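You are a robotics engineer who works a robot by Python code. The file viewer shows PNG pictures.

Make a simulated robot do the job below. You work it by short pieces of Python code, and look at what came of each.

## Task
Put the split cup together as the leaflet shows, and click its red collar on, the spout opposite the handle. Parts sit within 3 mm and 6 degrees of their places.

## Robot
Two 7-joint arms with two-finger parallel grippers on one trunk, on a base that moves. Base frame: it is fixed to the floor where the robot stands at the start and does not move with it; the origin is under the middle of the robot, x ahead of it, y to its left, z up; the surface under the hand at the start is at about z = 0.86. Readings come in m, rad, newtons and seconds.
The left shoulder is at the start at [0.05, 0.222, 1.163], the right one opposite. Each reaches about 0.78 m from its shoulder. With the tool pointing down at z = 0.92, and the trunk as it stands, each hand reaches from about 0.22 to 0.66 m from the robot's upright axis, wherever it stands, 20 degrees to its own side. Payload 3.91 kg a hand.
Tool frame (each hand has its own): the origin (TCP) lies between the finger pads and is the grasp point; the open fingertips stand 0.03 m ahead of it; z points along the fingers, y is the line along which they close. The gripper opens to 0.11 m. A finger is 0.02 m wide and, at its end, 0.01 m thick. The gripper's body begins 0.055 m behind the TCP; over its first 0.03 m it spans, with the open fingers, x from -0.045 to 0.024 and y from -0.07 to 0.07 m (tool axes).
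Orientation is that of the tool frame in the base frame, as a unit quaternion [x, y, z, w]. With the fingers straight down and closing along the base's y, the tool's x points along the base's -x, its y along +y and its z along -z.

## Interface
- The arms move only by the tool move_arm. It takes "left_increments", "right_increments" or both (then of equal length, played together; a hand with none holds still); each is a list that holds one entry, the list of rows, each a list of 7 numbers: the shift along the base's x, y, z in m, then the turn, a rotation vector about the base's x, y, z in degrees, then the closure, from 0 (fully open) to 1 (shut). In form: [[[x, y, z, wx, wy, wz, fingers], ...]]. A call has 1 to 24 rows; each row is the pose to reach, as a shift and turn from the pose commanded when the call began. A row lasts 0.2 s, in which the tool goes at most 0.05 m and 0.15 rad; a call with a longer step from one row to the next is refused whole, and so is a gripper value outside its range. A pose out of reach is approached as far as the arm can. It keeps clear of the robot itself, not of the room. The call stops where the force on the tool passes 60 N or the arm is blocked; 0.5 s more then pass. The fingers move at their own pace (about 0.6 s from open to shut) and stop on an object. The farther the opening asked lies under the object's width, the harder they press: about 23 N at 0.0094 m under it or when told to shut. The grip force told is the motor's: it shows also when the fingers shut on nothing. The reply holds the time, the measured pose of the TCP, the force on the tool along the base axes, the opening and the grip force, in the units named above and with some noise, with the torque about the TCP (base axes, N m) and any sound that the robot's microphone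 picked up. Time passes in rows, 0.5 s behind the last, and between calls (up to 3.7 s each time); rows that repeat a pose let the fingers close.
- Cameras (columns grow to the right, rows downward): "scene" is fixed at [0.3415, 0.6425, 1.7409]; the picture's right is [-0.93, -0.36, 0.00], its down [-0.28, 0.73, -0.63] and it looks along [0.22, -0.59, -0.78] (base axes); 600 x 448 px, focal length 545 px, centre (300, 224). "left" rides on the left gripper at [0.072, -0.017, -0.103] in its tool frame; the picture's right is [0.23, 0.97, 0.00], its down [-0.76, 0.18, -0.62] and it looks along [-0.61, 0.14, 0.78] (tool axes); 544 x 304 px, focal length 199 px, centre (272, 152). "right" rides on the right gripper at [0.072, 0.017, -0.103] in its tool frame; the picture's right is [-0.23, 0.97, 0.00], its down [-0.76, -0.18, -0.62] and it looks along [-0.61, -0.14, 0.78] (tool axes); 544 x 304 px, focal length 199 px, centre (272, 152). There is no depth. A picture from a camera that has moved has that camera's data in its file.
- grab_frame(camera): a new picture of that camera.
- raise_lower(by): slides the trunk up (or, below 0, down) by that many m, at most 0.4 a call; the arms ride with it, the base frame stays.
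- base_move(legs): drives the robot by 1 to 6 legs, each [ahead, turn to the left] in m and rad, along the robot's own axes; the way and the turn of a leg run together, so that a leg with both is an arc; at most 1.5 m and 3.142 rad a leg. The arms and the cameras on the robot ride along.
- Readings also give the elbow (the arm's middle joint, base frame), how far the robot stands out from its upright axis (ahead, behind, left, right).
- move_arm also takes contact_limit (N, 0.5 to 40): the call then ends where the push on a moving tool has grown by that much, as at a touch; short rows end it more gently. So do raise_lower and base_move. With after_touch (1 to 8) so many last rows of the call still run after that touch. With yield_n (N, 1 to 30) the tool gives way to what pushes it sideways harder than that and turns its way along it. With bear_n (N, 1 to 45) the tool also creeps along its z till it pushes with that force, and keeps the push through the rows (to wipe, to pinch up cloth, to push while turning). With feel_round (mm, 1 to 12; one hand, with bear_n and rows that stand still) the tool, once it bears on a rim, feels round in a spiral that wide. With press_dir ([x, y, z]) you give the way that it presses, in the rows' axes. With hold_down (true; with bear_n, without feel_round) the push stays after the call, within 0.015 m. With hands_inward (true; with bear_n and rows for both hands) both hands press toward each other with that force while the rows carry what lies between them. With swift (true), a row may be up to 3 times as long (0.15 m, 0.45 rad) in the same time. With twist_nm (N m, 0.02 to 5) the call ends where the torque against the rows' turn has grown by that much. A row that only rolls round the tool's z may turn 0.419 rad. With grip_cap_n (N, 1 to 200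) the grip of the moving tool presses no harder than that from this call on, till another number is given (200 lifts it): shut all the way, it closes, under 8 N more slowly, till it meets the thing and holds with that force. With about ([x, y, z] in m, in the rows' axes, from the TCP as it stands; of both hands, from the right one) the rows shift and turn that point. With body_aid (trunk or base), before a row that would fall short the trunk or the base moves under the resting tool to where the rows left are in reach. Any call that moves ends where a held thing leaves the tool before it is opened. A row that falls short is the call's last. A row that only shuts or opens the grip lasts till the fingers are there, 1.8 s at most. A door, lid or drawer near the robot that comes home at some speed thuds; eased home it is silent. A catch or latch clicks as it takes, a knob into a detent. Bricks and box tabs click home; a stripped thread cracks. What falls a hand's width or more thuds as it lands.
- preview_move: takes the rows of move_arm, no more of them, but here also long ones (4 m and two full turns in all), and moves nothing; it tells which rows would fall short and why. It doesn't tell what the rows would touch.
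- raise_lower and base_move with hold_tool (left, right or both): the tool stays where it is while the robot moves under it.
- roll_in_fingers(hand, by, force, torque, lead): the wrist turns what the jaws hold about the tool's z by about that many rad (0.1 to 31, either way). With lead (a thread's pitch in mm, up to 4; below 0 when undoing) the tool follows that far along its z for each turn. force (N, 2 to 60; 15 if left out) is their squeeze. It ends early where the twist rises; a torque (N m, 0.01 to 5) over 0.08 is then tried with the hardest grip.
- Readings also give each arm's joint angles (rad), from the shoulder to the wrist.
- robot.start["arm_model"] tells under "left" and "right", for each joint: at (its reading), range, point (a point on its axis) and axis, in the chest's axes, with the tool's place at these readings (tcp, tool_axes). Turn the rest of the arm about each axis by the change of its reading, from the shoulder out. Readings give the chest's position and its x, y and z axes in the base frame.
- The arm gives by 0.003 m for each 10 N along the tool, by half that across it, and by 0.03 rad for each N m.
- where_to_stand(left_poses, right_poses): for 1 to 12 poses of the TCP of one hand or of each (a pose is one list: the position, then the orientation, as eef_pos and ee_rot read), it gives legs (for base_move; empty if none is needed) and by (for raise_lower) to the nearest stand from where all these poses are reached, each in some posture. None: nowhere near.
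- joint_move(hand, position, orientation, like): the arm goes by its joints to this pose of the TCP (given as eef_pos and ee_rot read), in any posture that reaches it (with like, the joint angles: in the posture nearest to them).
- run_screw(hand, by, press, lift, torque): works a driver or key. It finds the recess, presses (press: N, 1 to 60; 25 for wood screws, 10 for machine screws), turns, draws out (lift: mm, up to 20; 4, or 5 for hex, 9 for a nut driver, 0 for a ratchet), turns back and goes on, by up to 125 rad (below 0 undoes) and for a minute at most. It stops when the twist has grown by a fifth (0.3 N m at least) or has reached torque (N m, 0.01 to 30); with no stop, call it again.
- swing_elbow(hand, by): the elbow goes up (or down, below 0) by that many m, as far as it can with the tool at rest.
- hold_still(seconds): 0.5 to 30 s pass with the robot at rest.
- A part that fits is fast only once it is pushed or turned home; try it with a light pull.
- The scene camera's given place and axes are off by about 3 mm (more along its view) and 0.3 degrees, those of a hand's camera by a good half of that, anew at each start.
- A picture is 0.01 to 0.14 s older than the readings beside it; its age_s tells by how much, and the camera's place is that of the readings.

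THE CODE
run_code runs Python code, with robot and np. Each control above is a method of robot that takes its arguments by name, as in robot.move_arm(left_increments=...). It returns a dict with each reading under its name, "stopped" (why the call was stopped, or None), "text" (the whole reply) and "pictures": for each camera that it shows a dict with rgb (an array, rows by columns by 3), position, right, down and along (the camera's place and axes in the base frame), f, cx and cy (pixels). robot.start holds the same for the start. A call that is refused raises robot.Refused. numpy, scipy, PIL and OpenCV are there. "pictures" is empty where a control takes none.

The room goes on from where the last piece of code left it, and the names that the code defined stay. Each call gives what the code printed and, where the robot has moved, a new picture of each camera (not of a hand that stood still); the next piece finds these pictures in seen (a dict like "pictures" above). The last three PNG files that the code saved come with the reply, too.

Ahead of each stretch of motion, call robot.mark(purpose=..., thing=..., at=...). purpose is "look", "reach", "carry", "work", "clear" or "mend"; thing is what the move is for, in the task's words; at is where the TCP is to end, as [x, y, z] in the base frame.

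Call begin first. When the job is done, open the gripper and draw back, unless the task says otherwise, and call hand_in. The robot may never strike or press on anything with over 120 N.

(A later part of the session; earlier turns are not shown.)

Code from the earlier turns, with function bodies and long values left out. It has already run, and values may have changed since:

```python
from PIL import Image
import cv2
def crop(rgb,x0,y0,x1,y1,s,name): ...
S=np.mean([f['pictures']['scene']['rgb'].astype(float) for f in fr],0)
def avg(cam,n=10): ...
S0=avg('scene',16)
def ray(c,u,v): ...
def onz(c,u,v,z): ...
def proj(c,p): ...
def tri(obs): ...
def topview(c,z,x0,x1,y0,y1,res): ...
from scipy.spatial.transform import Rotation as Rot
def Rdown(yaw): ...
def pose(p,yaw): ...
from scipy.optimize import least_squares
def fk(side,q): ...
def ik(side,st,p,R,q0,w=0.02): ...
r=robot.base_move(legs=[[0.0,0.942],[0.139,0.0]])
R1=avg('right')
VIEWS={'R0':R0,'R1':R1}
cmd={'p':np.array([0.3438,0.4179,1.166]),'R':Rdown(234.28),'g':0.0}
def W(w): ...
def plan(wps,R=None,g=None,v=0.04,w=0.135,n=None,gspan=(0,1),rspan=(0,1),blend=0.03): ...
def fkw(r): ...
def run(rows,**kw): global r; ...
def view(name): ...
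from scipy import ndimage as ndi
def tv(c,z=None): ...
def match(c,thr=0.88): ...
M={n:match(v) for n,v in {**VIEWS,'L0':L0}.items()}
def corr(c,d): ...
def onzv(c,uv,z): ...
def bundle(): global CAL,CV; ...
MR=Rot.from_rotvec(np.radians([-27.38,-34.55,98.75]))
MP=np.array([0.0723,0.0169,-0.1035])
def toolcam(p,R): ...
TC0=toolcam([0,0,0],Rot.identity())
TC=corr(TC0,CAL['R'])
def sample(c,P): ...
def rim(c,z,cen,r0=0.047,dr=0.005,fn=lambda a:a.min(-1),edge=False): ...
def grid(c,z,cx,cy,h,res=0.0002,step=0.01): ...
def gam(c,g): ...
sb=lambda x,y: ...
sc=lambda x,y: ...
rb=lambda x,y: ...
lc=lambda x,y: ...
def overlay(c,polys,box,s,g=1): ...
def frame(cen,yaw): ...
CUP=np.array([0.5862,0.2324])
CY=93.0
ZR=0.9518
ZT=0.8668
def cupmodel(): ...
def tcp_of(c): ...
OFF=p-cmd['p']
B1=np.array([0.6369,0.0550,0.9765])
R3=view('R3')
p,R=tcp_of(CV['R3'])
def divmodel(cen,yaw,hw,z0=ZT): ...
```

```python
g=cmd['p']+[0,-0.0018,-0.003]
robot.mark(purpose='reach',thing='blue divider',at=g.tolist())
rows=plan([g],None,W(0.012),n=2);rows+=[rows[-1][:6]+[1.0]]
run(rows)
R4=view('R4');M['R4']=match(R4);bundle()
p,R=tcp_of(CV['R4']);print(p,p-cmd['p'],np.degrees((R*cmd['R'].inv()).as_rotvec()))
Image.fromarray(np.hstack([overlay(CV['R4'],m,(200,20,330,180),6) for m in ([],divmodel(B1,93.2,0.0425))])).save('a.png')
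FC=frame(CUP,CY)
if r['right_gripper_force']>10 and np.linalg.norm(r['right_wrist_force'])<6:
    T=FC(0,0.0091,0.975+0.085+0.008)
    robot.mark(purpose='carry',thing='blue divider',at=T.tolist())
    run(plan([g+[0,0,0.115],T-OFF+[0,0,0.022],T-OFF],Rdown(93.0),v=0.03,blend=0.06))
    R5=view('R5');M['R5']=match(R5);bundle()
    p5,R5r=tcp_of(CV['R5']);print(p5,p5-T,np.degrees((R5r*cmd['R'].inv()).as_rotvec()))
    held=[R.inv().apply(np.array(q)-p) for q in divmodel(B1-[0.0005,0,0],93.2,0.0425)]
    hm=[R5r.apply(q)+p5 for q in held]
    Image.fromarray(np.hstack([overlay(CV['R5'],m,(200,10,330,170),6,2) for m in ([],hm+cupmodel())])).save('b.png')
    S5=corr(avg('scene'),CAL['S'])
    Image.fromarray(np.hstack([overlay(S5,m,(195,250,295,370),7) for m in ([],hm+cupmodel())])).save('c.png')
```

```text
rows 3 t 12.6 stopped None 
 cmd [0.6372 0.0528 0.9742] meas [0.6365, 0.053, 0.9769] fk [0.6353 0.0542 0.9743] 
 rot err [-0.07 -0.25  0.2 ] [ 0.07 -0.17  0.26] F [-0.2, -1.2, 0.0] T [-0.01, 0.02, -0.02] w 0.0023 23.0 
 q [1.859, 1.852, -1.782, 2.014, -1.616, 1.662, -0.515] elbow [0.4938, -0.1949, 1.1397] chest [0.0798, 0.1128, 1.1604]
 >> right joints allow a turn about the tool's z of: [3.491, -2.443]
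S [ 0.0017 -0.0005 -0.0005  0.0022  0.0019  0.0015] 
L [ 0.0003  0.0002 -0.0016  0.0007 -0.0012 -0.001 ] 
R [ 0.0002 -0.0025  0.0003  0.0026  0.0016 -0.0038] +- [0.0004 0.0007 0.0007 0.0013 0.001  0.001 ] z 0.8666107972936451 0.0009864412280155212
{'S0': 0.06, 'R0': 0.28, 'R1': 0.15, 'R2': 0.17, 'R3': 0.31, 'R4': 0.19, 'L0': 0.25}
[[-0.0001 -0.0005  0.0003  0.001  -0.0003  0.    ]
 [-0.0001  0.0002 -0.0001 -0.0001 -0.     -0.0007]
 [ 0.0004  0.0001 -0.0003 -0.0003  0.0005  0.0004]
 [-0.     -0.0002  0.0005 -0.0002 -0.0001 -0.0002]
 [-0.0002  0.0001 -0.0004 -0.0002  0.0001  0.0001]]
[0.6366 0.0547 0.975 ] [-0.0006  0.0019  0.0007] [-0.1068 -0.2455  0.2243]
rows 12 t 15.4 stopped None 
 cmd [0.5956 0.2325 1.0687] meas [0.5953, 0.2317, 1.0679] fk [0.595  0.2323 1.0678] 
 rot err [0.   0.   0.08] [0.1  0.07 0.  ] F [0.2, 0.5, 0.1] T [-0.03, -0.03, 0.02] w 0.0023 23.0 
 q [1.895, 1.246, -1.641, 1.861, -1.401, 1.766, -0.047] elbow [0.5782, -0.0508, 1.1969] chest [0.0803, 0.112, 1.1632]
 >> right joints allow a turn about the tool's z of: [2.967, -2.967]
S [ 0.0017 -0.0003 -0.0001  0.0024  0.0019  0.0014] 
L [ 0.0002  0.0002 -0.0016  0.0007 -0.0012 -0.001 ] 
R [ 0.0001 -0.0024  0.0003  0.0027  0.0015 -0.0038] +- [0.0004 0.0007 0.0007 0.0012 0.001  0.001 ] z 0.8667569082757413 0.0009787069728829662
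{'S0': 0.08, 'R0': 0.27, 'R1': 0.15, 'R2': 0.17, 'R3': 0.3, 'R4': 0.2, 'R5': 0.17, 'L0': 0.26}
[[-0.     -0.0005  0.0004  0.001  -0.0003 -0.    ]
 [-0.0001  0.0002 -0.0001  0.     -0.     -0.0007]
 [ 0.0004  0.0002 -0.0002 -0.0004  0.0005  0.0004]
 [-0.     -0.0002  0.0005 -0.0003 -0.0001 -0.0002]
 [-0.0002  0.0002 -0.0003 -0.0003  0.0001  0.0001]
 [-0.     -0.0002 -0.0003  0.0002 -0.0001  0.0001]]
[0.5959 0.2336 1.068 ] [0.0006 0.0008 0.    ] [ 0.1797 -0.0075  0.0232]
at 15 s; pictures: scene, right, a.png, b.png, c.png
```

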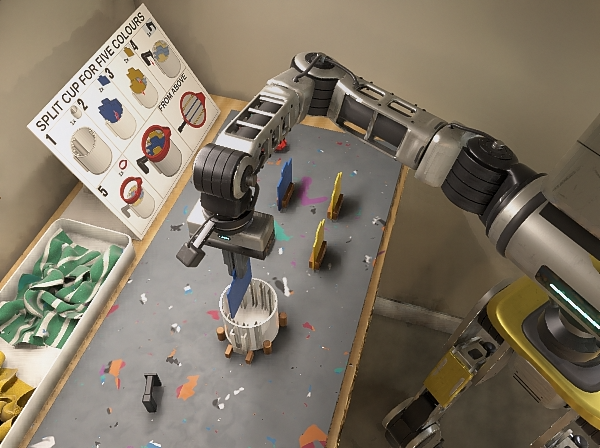

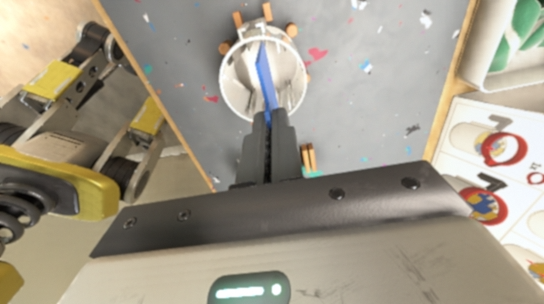

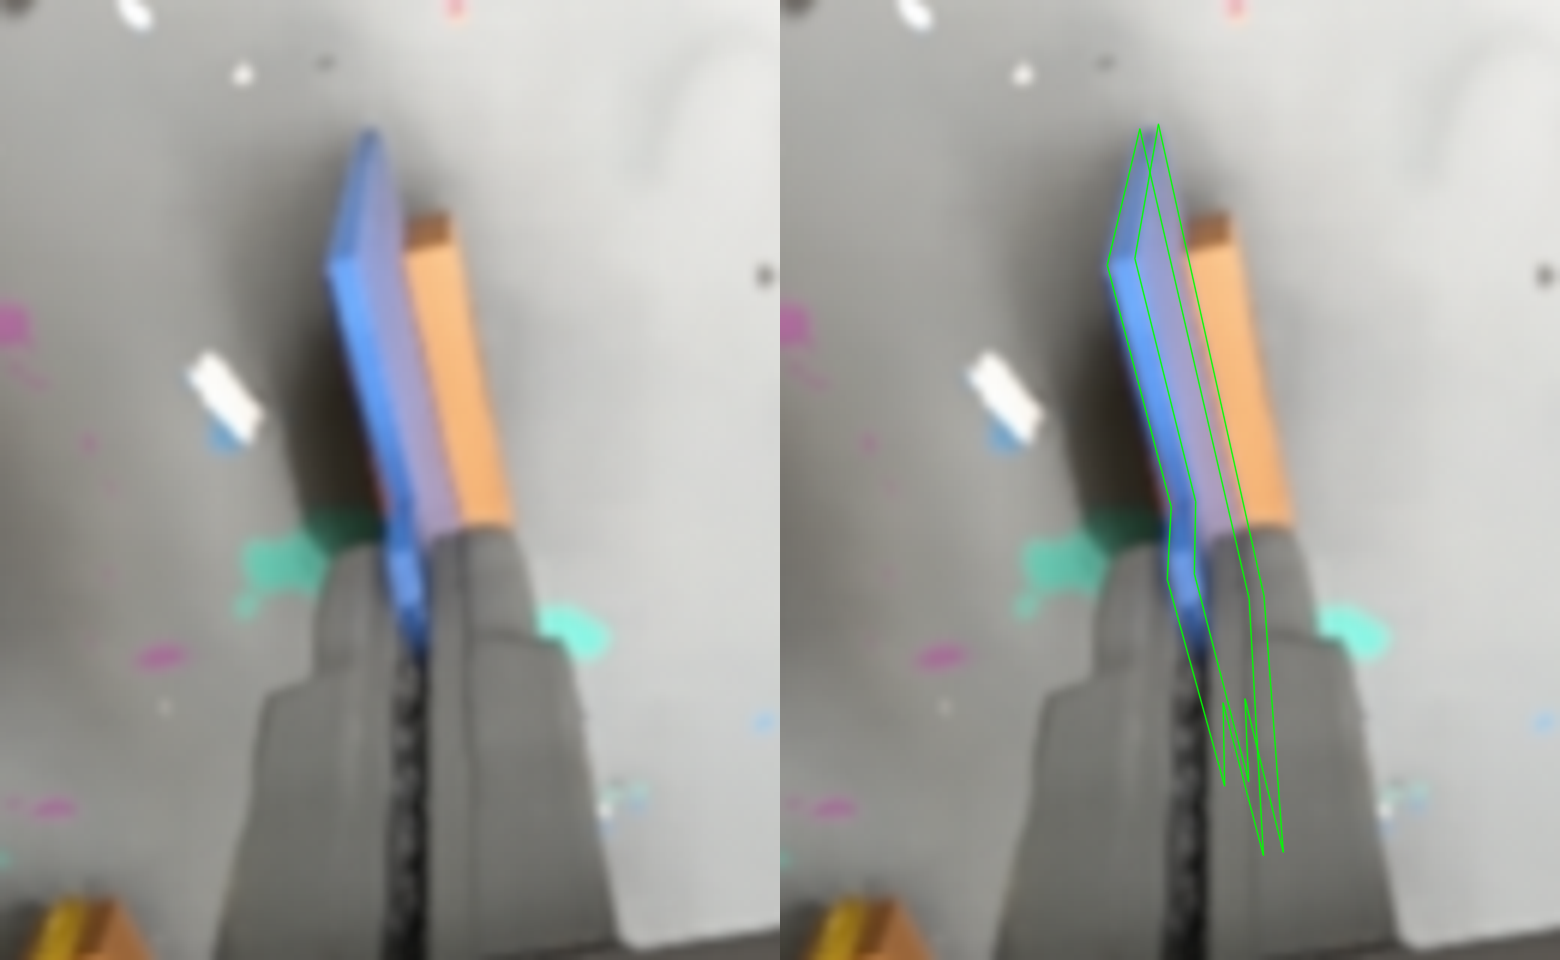

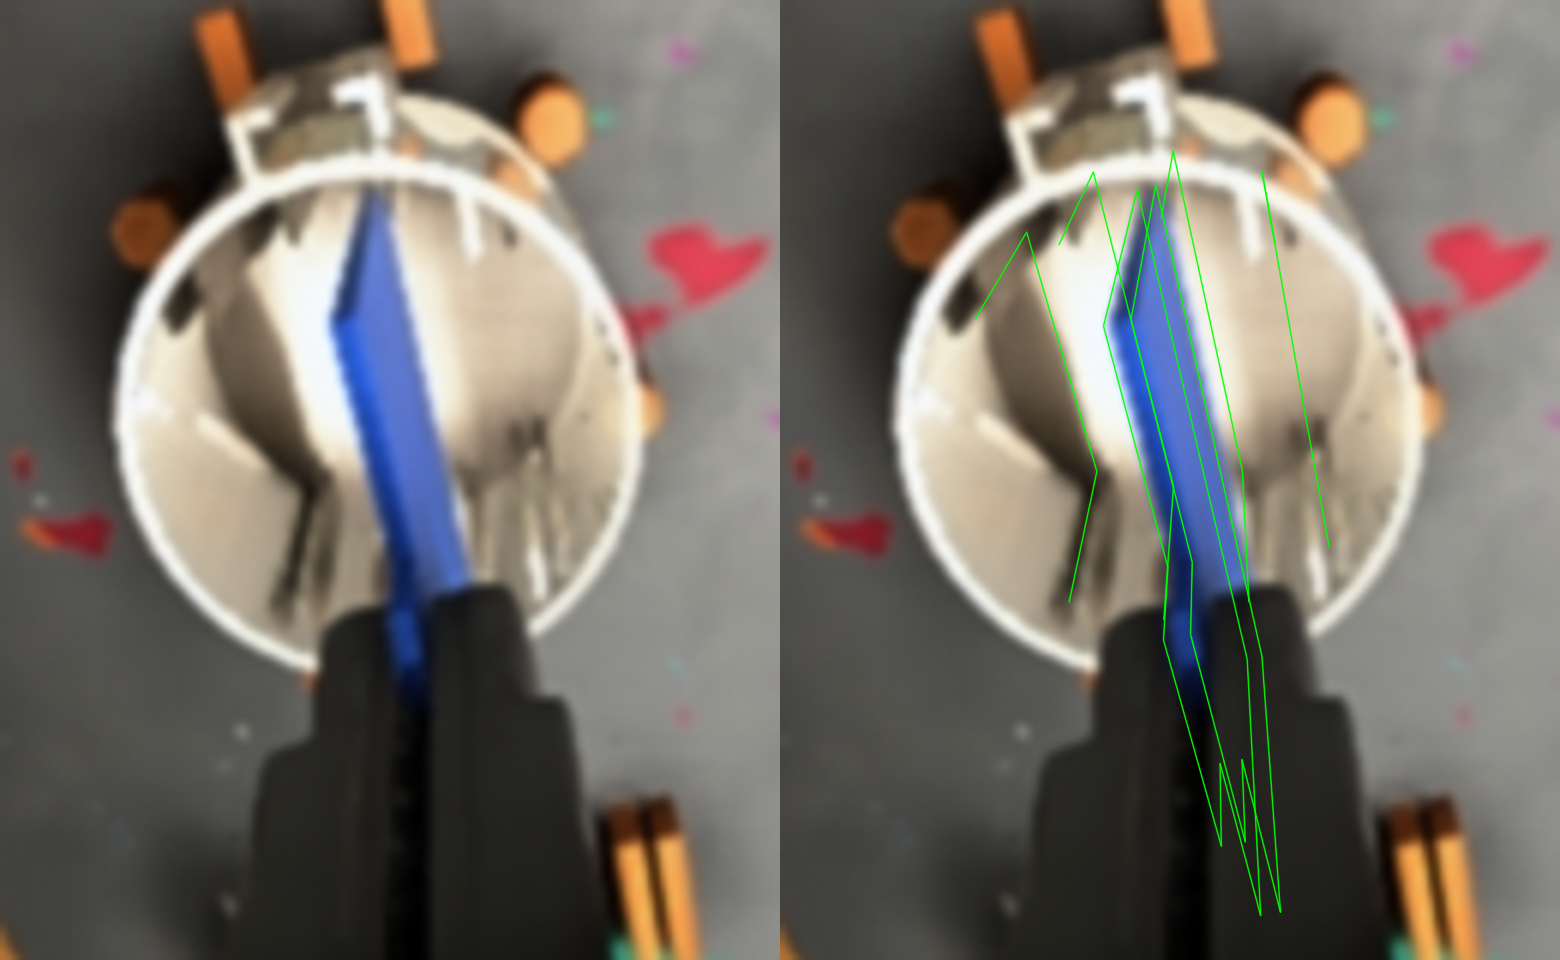

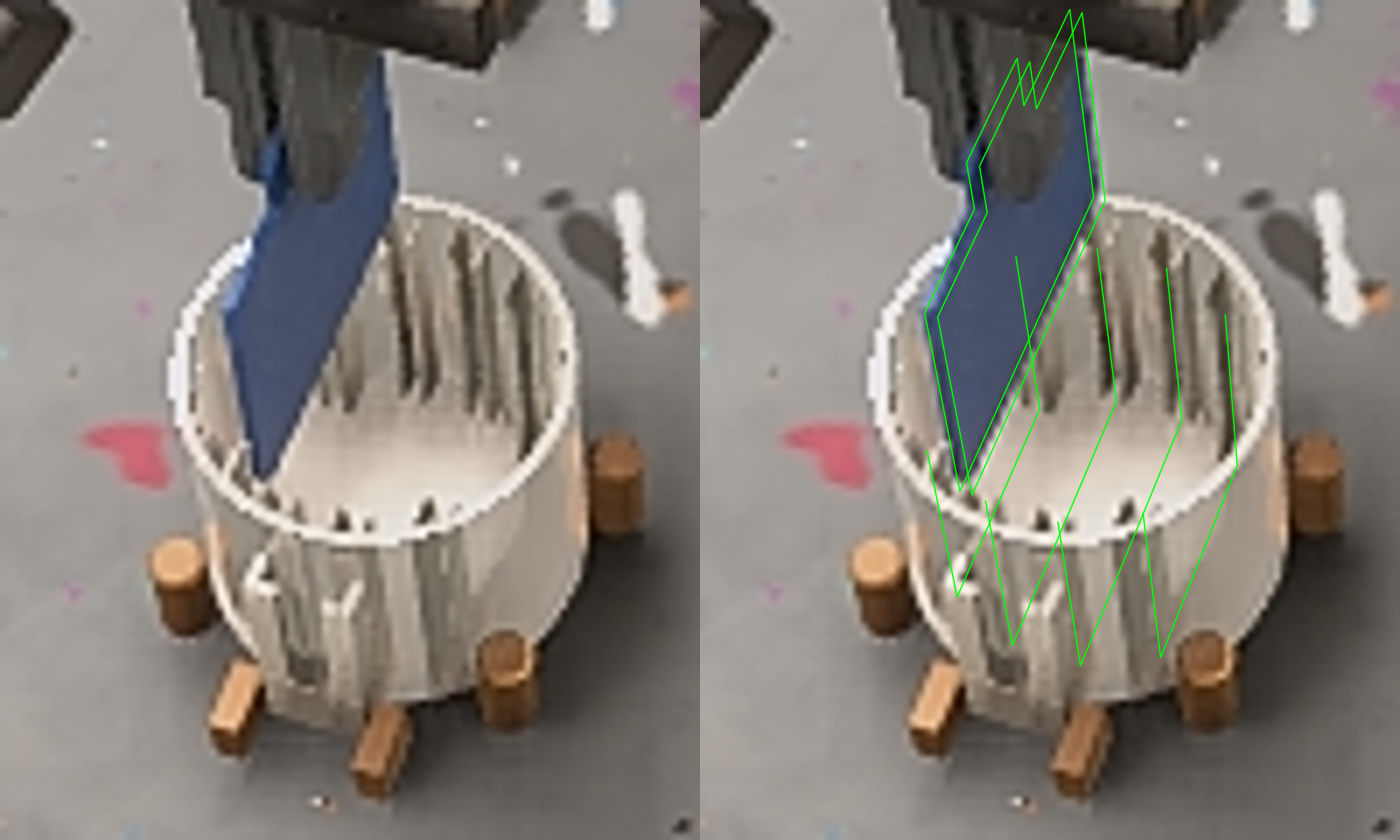

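```python
print(rim(CV['R5'],ZR,CUP),rim(S5,ZR,CUP),rim(CV['R2'],ZR,CUP))
a=cmd['p']+[-0.0006,-0.0011,-0.004];b=a+[0,0,-0.090]
robot.mark(purpose='carry',thing='blue divider',at=b.tolist())
run(plan([a,b],v=0.012,blend=0.001),contact_limit=6)
def look(n,box=(200,10,340,170)):
    v=view(n);s=corr(avg('scene',6),CAL['S'])
    A=overlay(v,[],box,6,1.6);B=overlay(s,[],(195,250,295,370),8);h=min(len(A),len(B))
    Image.fromarray(np.hstack([A[:h],B[:h]])).save('a.png')
look('R6')
```

```text
(array([0.5862, 0.2326, 0.0465]), np.float64(0.0001)) (array([0.5864, 0.2323, 0.0466]), np.float64(0.00029)) (array([0.5862, 0.2324, 0.0466]), np.float64(0.00011))
rows 10 t 19.9 stopped stopped in row 10 (right hand): the force on the tool changed by as much as was asked; the commanded pose now lies on the row's line, as far along as the tool got 
 cmd [0.595  0.2314 0.9747] meas [0.5947, 0.2299, 0.9791] fk [0.595  0.2306 0.9793] 
 rot err [0.   0.   0.08] [ 0.05 -0.04 -0.07] F [1.0, -0.2, 1.4] T [-0.01, 0.0, -0.01] w 0.0023 23.5 
 q [1.707, 1.286, -1.709, 1.918, -1.538, 1.55, -0.045] elbow [0.5778, -0.0562, 1.176] chest [0.0802, 0.112, 1.1631]
 >> right joints allow a turn about the tool's z of: [2.967, -2.967]
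 >> stopped in row 10 (right hand): the force on the tool changed by as much as was asked; the commanded pose now lies on the row's line, as far along as the tool got
at 20 s; pictures: scene, right, a.png
```

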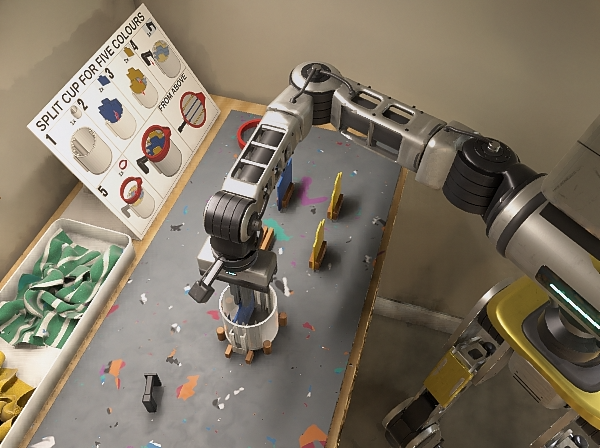

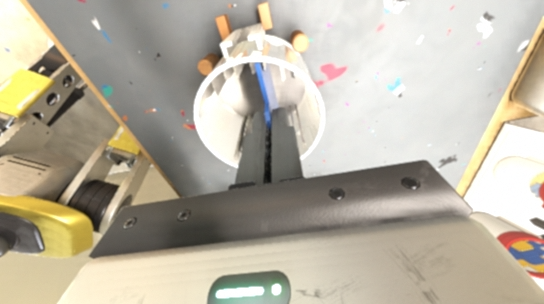

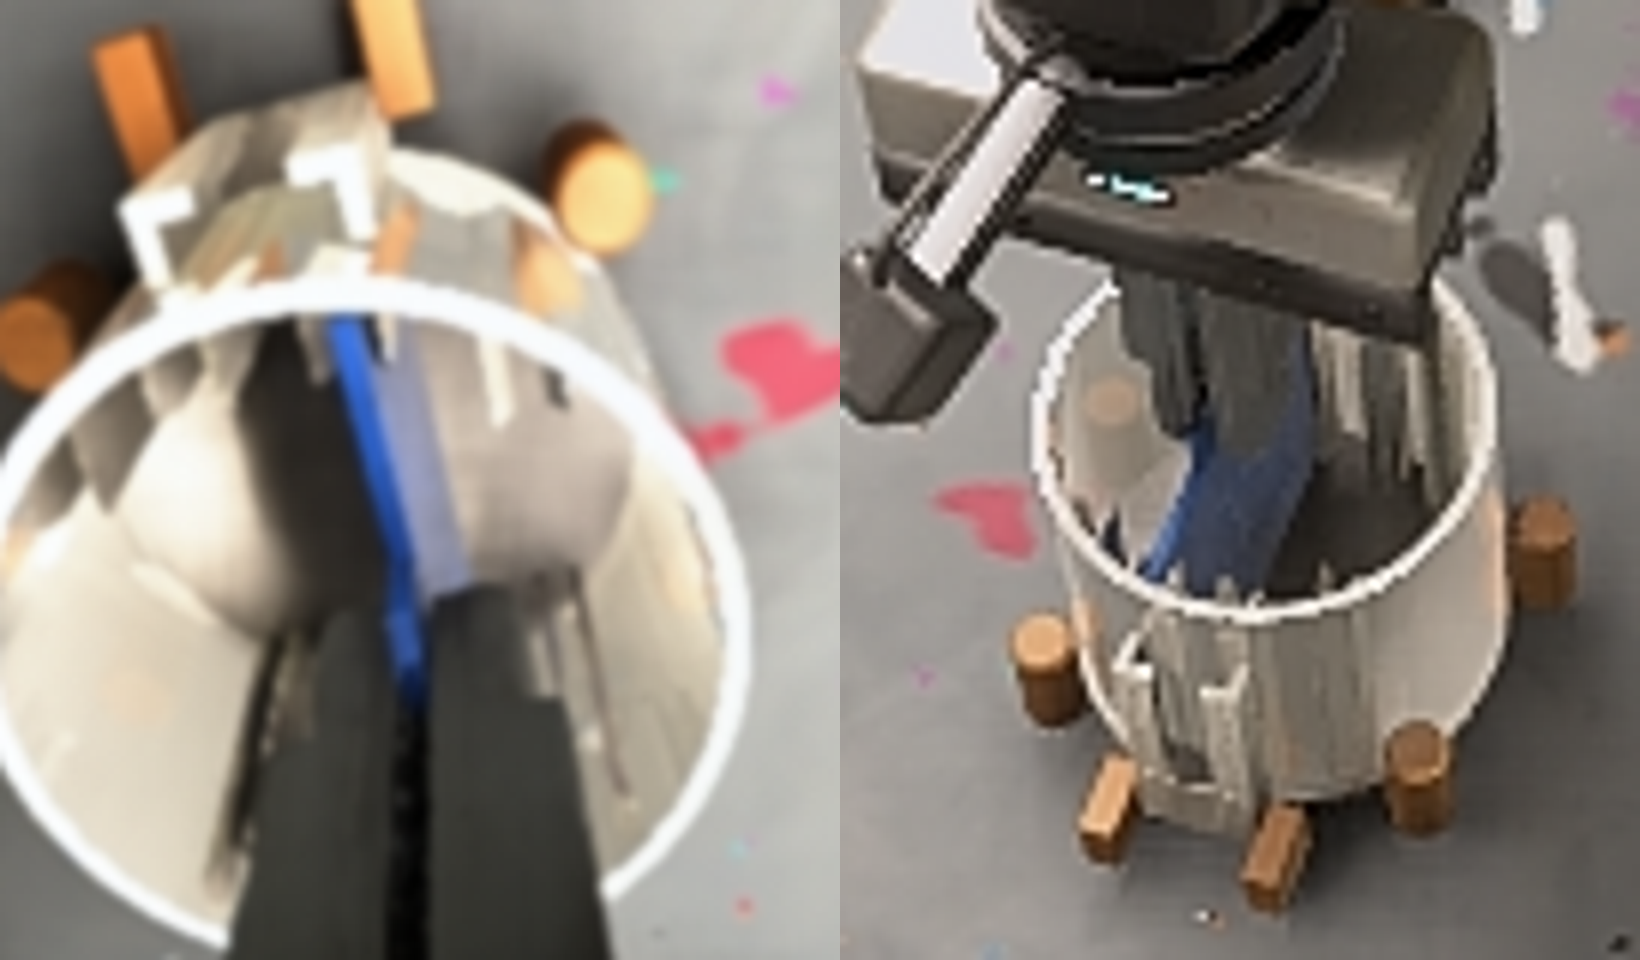

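```python
cmd['p']=np.array([0.595,0.2314,0.9795])
b=cmd['p']+[0,0,-0.0035]
robot.mark(purpose='work',thing='blue divider',at=b.tolist())
run(plan([b],n=3))
look('R7')
M['R7']=match(VIEWS['R7']);bundle();p,R=tcp_of(CV['R7']);print(p,rim(CV['R7'],ZR,CUP))
```

```text
rows 3 t 20.7 stopped None 
 cmd [0.595  0.2314 0.976 ] meas [0.5947, 0.2299, 0.9791] fk [0.5948 0.2302 0.979 ] 
 rot err [ 0.   -0.16  0.08] [-0.04 -0.05 -0.07] F [0.4, -0.4, 6.3] T [-0.1, 0.01, -0.01] w 0.0023 23.1 
 q [1.705, 1.286, -1.709, 1.918, -1.539, 1.55, -0.045] elbow [0.5778, -0.0562, 1.176] chest [0.0799, 0.1119, 1.1633]
 >> right joints allow a turn about the tool's z of: [2.967, -2.967]
S [ 0.0018 -0.0001 -0.0004  0.0026  0.0017  0.0015] 
L [ 0.0003  0.0001 -0.0016  0.0007 -0.0012 -0.001 ] 
R [ 0.0003 -0.0024  0.0002  0.0025  0.0014 -0.0038] +- [0.0004 0.0007 0.0007 0.0012 0.001  0.001 ] z 0.8665459710485993 0.0009697661574160258
{'S0': 0.1, 'R0': 0.27, 'R1': 0.14, 'R2': 0.15, 'R3': 0.33, 'R4': 0.24, 'R5': 0.17, 'R7': 0.22, 'L0': 0.25}
[[-0.0001 -0.0005  0.0004  0.001  -0.0003 -0.0001]
 [-0.0001  0.0002 -0.      0.      0.0001 -0.0007]
 [ 0.0005  0.0001 -0.0002 -0.0002  0.0005  0.0004]
 [ 0.     -0.0002  0.0005 -0.0002 -0.0001 -0.0002]
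 [-0.0002  0.0001 -0.0003 -0.0002  0.0002  0.0001]
 [-0.     -0.0003 -0.0003  0.0004 -0.0001  0.0001]
 [-0.0001  0.0005 -0.0001 -0.0005 -0.     -0.0001]]
[0.596  0.2323 0.9789] (array([0.5875, 0.2328, 0.0466]), np.float64(0.0001))
at 21 s; pictures: scene, a.png
```

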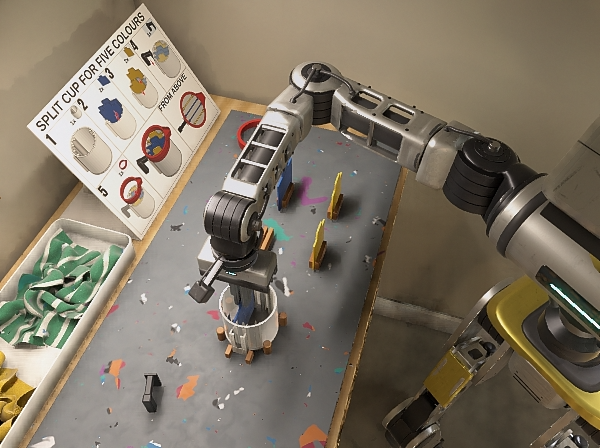

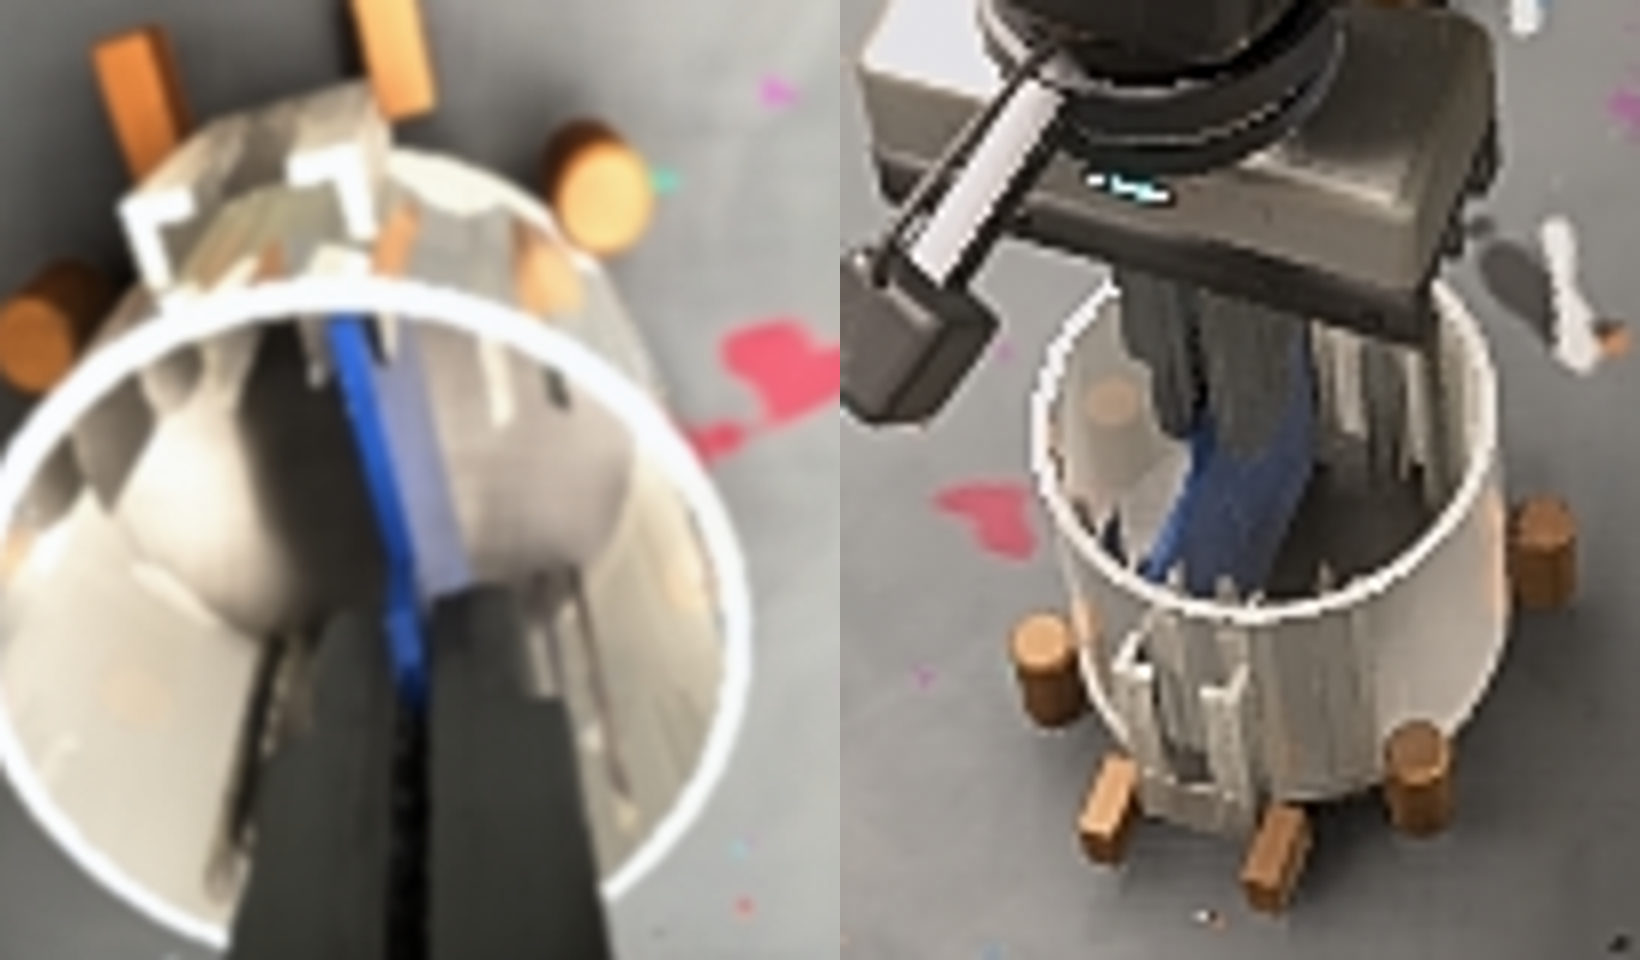

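```python
def locate(n):
    v=view(n);M[n]=match(v)
    import io,contextlib
    with contextlib.redirect_stdout(io.StringIO()): bundle()
    p,R=tcp_of(CV[n]);print(n,len(M[n]),'tcp',p,'off',p-cmd['p'],np.degrees((R*cmd['R'].inv()).as_rotvec()).round(2));return p,R
OFF2=np.array([-0.0007,0.002,0.0008])
def release_and_reach(thing0,thing,G,yaw,wrel=0.010,off=OFF2,wopen=0.034,zt=1.025):
    up=cmd['p'].copy();up[2]=zt
    robot.mark(purpose='clear',thing=thing0,at=(cmd['p']+[0,0,0.03]).tolist())
    run([[0,0,0.001,0,0,0,W(wrel)],[0,0,0.001,0,0,0,W(wrel)],[0,0,0.002,0,0,0,W(wrel)],[0,0,0.012,0,0,0,W(wrel)],[0,0,0.03,0,0,0,W(wrel)]])
    if r['stopped']:return
    robot.mark(purpose='reach',thing=thing,at=list(map(float,G)))
    ab=G-off;ab[2]=zt
    run(plan([up,ab,G-off],Rdown(yaw),W(wopen),gspan=(0.15,0.6),rspan=(0.1,0.8)))
B2=np.array([0.6441,-0.0747,0.975])
release_and_reach('blue divider','second blue divider',B2,93.1)
p,R=locate('R8')
Image.fromarray(np.hstack([overlay(CV['R8'],m,(200,20,330,180),6) for m in ([],divmodel(B2,93.2,0.0425))])).save('a.png')
S8=corr(avg('scene'),CAL['S']);print(rim(S8,ZR,CUP),rim(CV['S0'],ZR,CUP))
Image.fromarray(np.hstack([overlay(S8,m,(205,260,295,370),8) for m in ([],divmodel(FC(0,0.0091,0),93,0.0425,ZT+0.004))])).save('b.png')
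```

```text
rows 5 t 22.1 stopped None 
 cmd [0.595  0.2314 1.006 ] meas [0.5938, 0.2308, 1.0046] fk [0.594  0.2308 1.0051] 
 rot err [ 0.   -0.16  0.08] [ 0.04 -0.04 -0.05] F [0.5, -0.3, 0.8] T [-0.01, -0.03, -0.02] w 0.0104 0.0 
 q [1.745, 1.283, -1.667, 1.916, -1.501, 1.62, -0.042] elbow [0.5786, -0.0596, 1.1778] chest [0.0803, 0.1121, 1.1632]
 >> right joints allow a turn about the tool's z of: [2.967, -2.967]
rows 11 t 24.8 stopped None 
 cmd [ 0.6448 -0.0767  0.9742] meas [0.6432, -0.078, 0.9734] fk [ 0.6433 -0.0778  0.9734] 
 rot err [ 0.   -0.16 -0.02] [ 0.1  -0.04 -0.11] F [0.3, -0.1, -0.8] T [-0.01, -0.01, 0.02] w 0.0343 0.0 
 q [1.614, 2.168, -1.59, 1.925, -1.587, 1.593, -0.918] elbow [0.411, -0.2502, 1.1578] chest [0.0803, 0.1121, 1.1637]
 >> right joints allow a turn about the tool's z of: [3.84, -2.094]
R8 5 tcp [ 0.6447 -0.0765  0.9731] off [-0.0001  0.0002 -0.0011] [ 0.14 -0.03 -0.08]
(array([0.5873, 0.2323, 0.0465]), np.float64(0.00011)) (array([0.5865, 0.2324, 0.0466]), np.float64(0.0002))
at 25 s; pictures: scene, right, a.png, b.png
```

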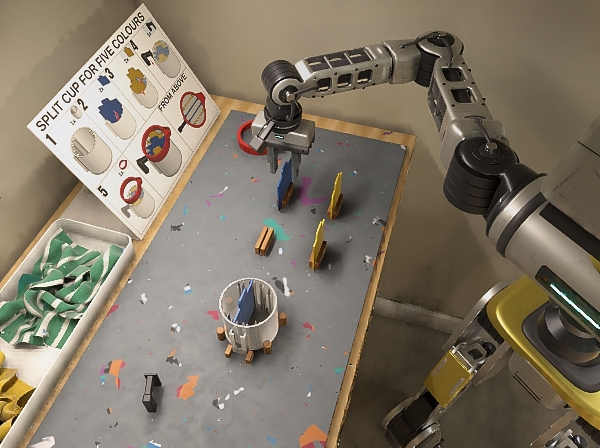

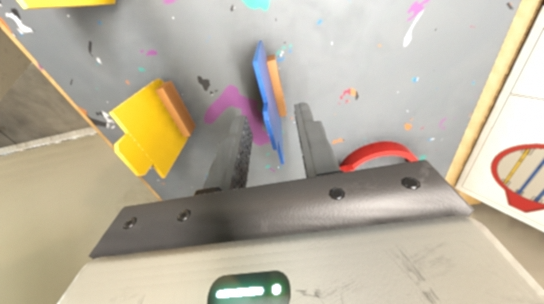

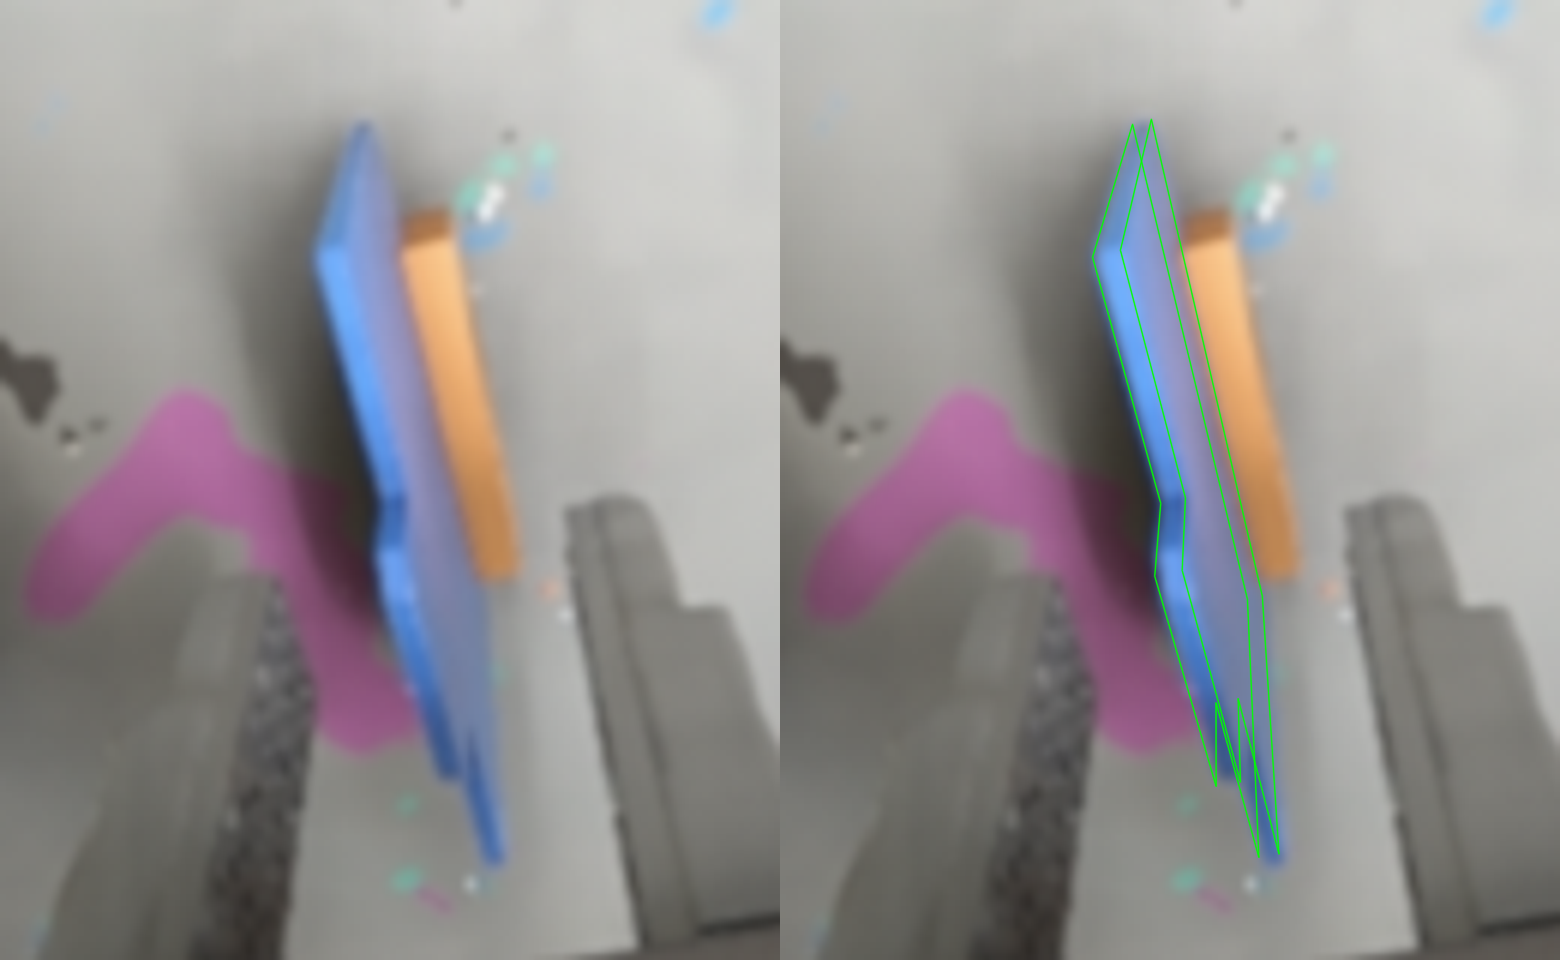

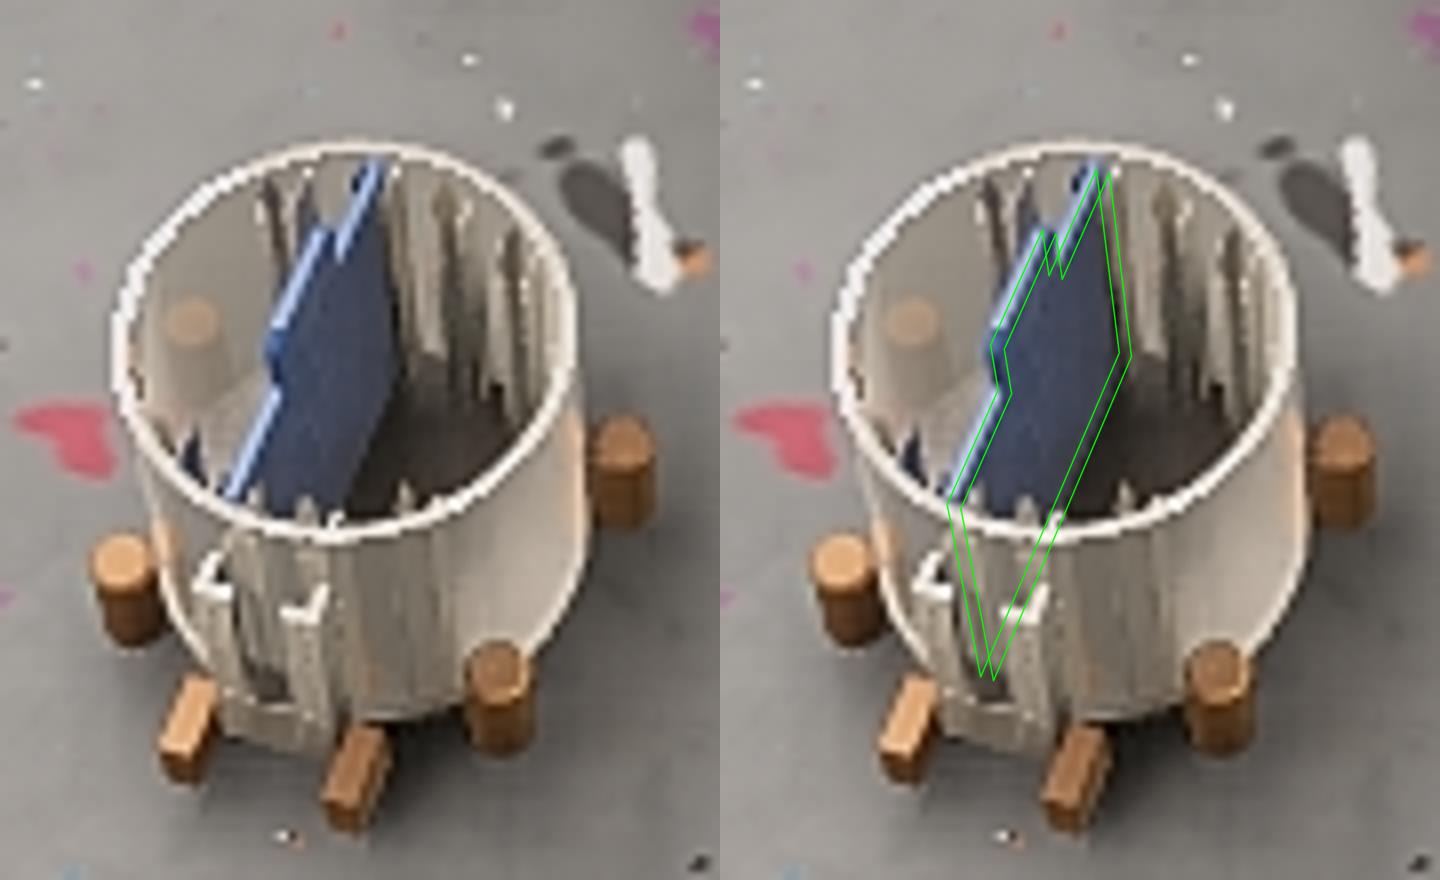

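```python
CUP=np.array([0.5872,0.2325]);FC=frame(CUP,CY)
OFFC=np.array([0.0012,0.0013,-0.0007])
def divmodel(cen,yaw,hw,z0=ZT):
    F=frame(cen,yaw)
    return [[F(s,t,z0+z) for s,z in [(hw,0),(hw,.078),(.0155,.078),(.0155,.094),(-.0155,.094),(-.0155,.078),(-hw,.078),(-hw,0),(hw,0)]] for t in (-.0015,.0015)]
def heldmodel(p,R,hw,dz=0.1083):
    return [R.apply(np.array([[s,t+0.0007,dz-z] for s,z in [(hw,0),(hw,.078),(.0155,.078),(.0155,.094),(-.0155,.094),(-.0155,.078),(-hw,.078),(-hw,0),(hw,0)]]))+p for t in (-.0015,.0015)]
def grip_carry(thing,d,t,hw,n,via=[]):
    global S,ZG
    g=cmd['p']+d
    robot.mark(purpose='reach',thing=thing,at=g.tolist())
    rows=plan([g],None,W(0.012),n=2);rows+=[rows[-1][:6]+[1.0]]
    run(rows);ZG=fkw(r)[0][2];view(n+'g')
    if not(r['right_gripper_force']>10 and np.linalg.norm(r['right_wrist_force'])<6 and r['right_gripper_width']>0.001):return
    T=FC(0,t,0.975+0.085+0.008)-OFFC
    robot.mark(purpose='carry',thing=thing,at=T.tolist())
    run(plan([g+[0,0,0.135],*via,T+[0,0,0.042],T],Rdown(CY),v=0.035,blend=0.05))
    p,R=locate(n);hm=heldmodel(p,R,hw)
    S=corr(avg('scene'),CAL['S']);print('cup',rim(CV[n],ZR,CUP),rim(S,ZR,CUP),'slot',FC(0,t,0),'bottom',p+R.apply([0,0.0007,0.1083]),'top',p+R.apply([0,0.0007,0.03]))
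    Image.fromarray(np.hstack([overlay(CV[n],m,(200,10,330,170),6,2) for m in ([],hm+cupmodel())])).save('b.png')
    Image.fromarray(np.hstack([overlay(S,m,(195,250,295,370),7) for m in ([],hm+cupmodel())])).save('c.png')
grip_carry('second blue divider',[-0.001,0.0015,0.001],-0.0091,0.0425,'R9')
```

```text
rows 3 t 25.5 stopped None 
 cmd [ 0.6438 -0.0752  0.9752] meas [0.6412, -0.076, 0.9749] fk [ 0.6422 -0.0758  0.9748] 
 rot err [ 0.   -0.16 -0.02] [ 0.05  0.01 -0.11] F [0.4, -0.4, -0.3] T [0.03, 0.02, 0.01] w 0.0022 23.1 
 q [1.614, 2.166, -1.585, 1.932, -1.585, 1.599, -0.909] elbow [0.411, -0.2502, 1.1578] chest [0.0804, 0.112, 1.1636]
 >> right joints allow a turn about the tool's z of: [3.84, -2.094]
rows 15 t 28.9 stopped None 
 cmd [0.5769 0.2307 1.0687] meas [0.5761, 0.23, 1.068] fk [0.5763 0.2306 1.0686] 
 rot err [ 0.    0.   -0.08] [ 0.17 -0.03 -0.07] F [0.2, 0.8, -0.5] T [0.0, 0.01, 0.04] w 0.0022 23.0 
 q [-0.377, 2.196, 0.367, 1.932, -1.047, 1.304, -0.15] elbow [0.5316, -0.0494, 1.3222] chest [0.0803, 0.112, 1.1636]
 >> right joints allow a turn about the tool's z of: [3.316, -2.967]
R9 7 tcp [0.5772 0.2315 1.0676] off [ 0.0003  0.0008 -0.0011] [ 0.12  0.01 -0.14]
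cup (array([0.5872, 0.2321, 0.0464]), np.float64(0.0002)) (array([0.5872, 0.2321, 0.0465]), np.float64(0.00015)) slot [0.5781 0.232  0.    ] bottom [0.5779 0.2318 0.9593] top [0.5779 0.2316 1.0376]
at 29 s; pictures: scene, right, b.png, c.png
```

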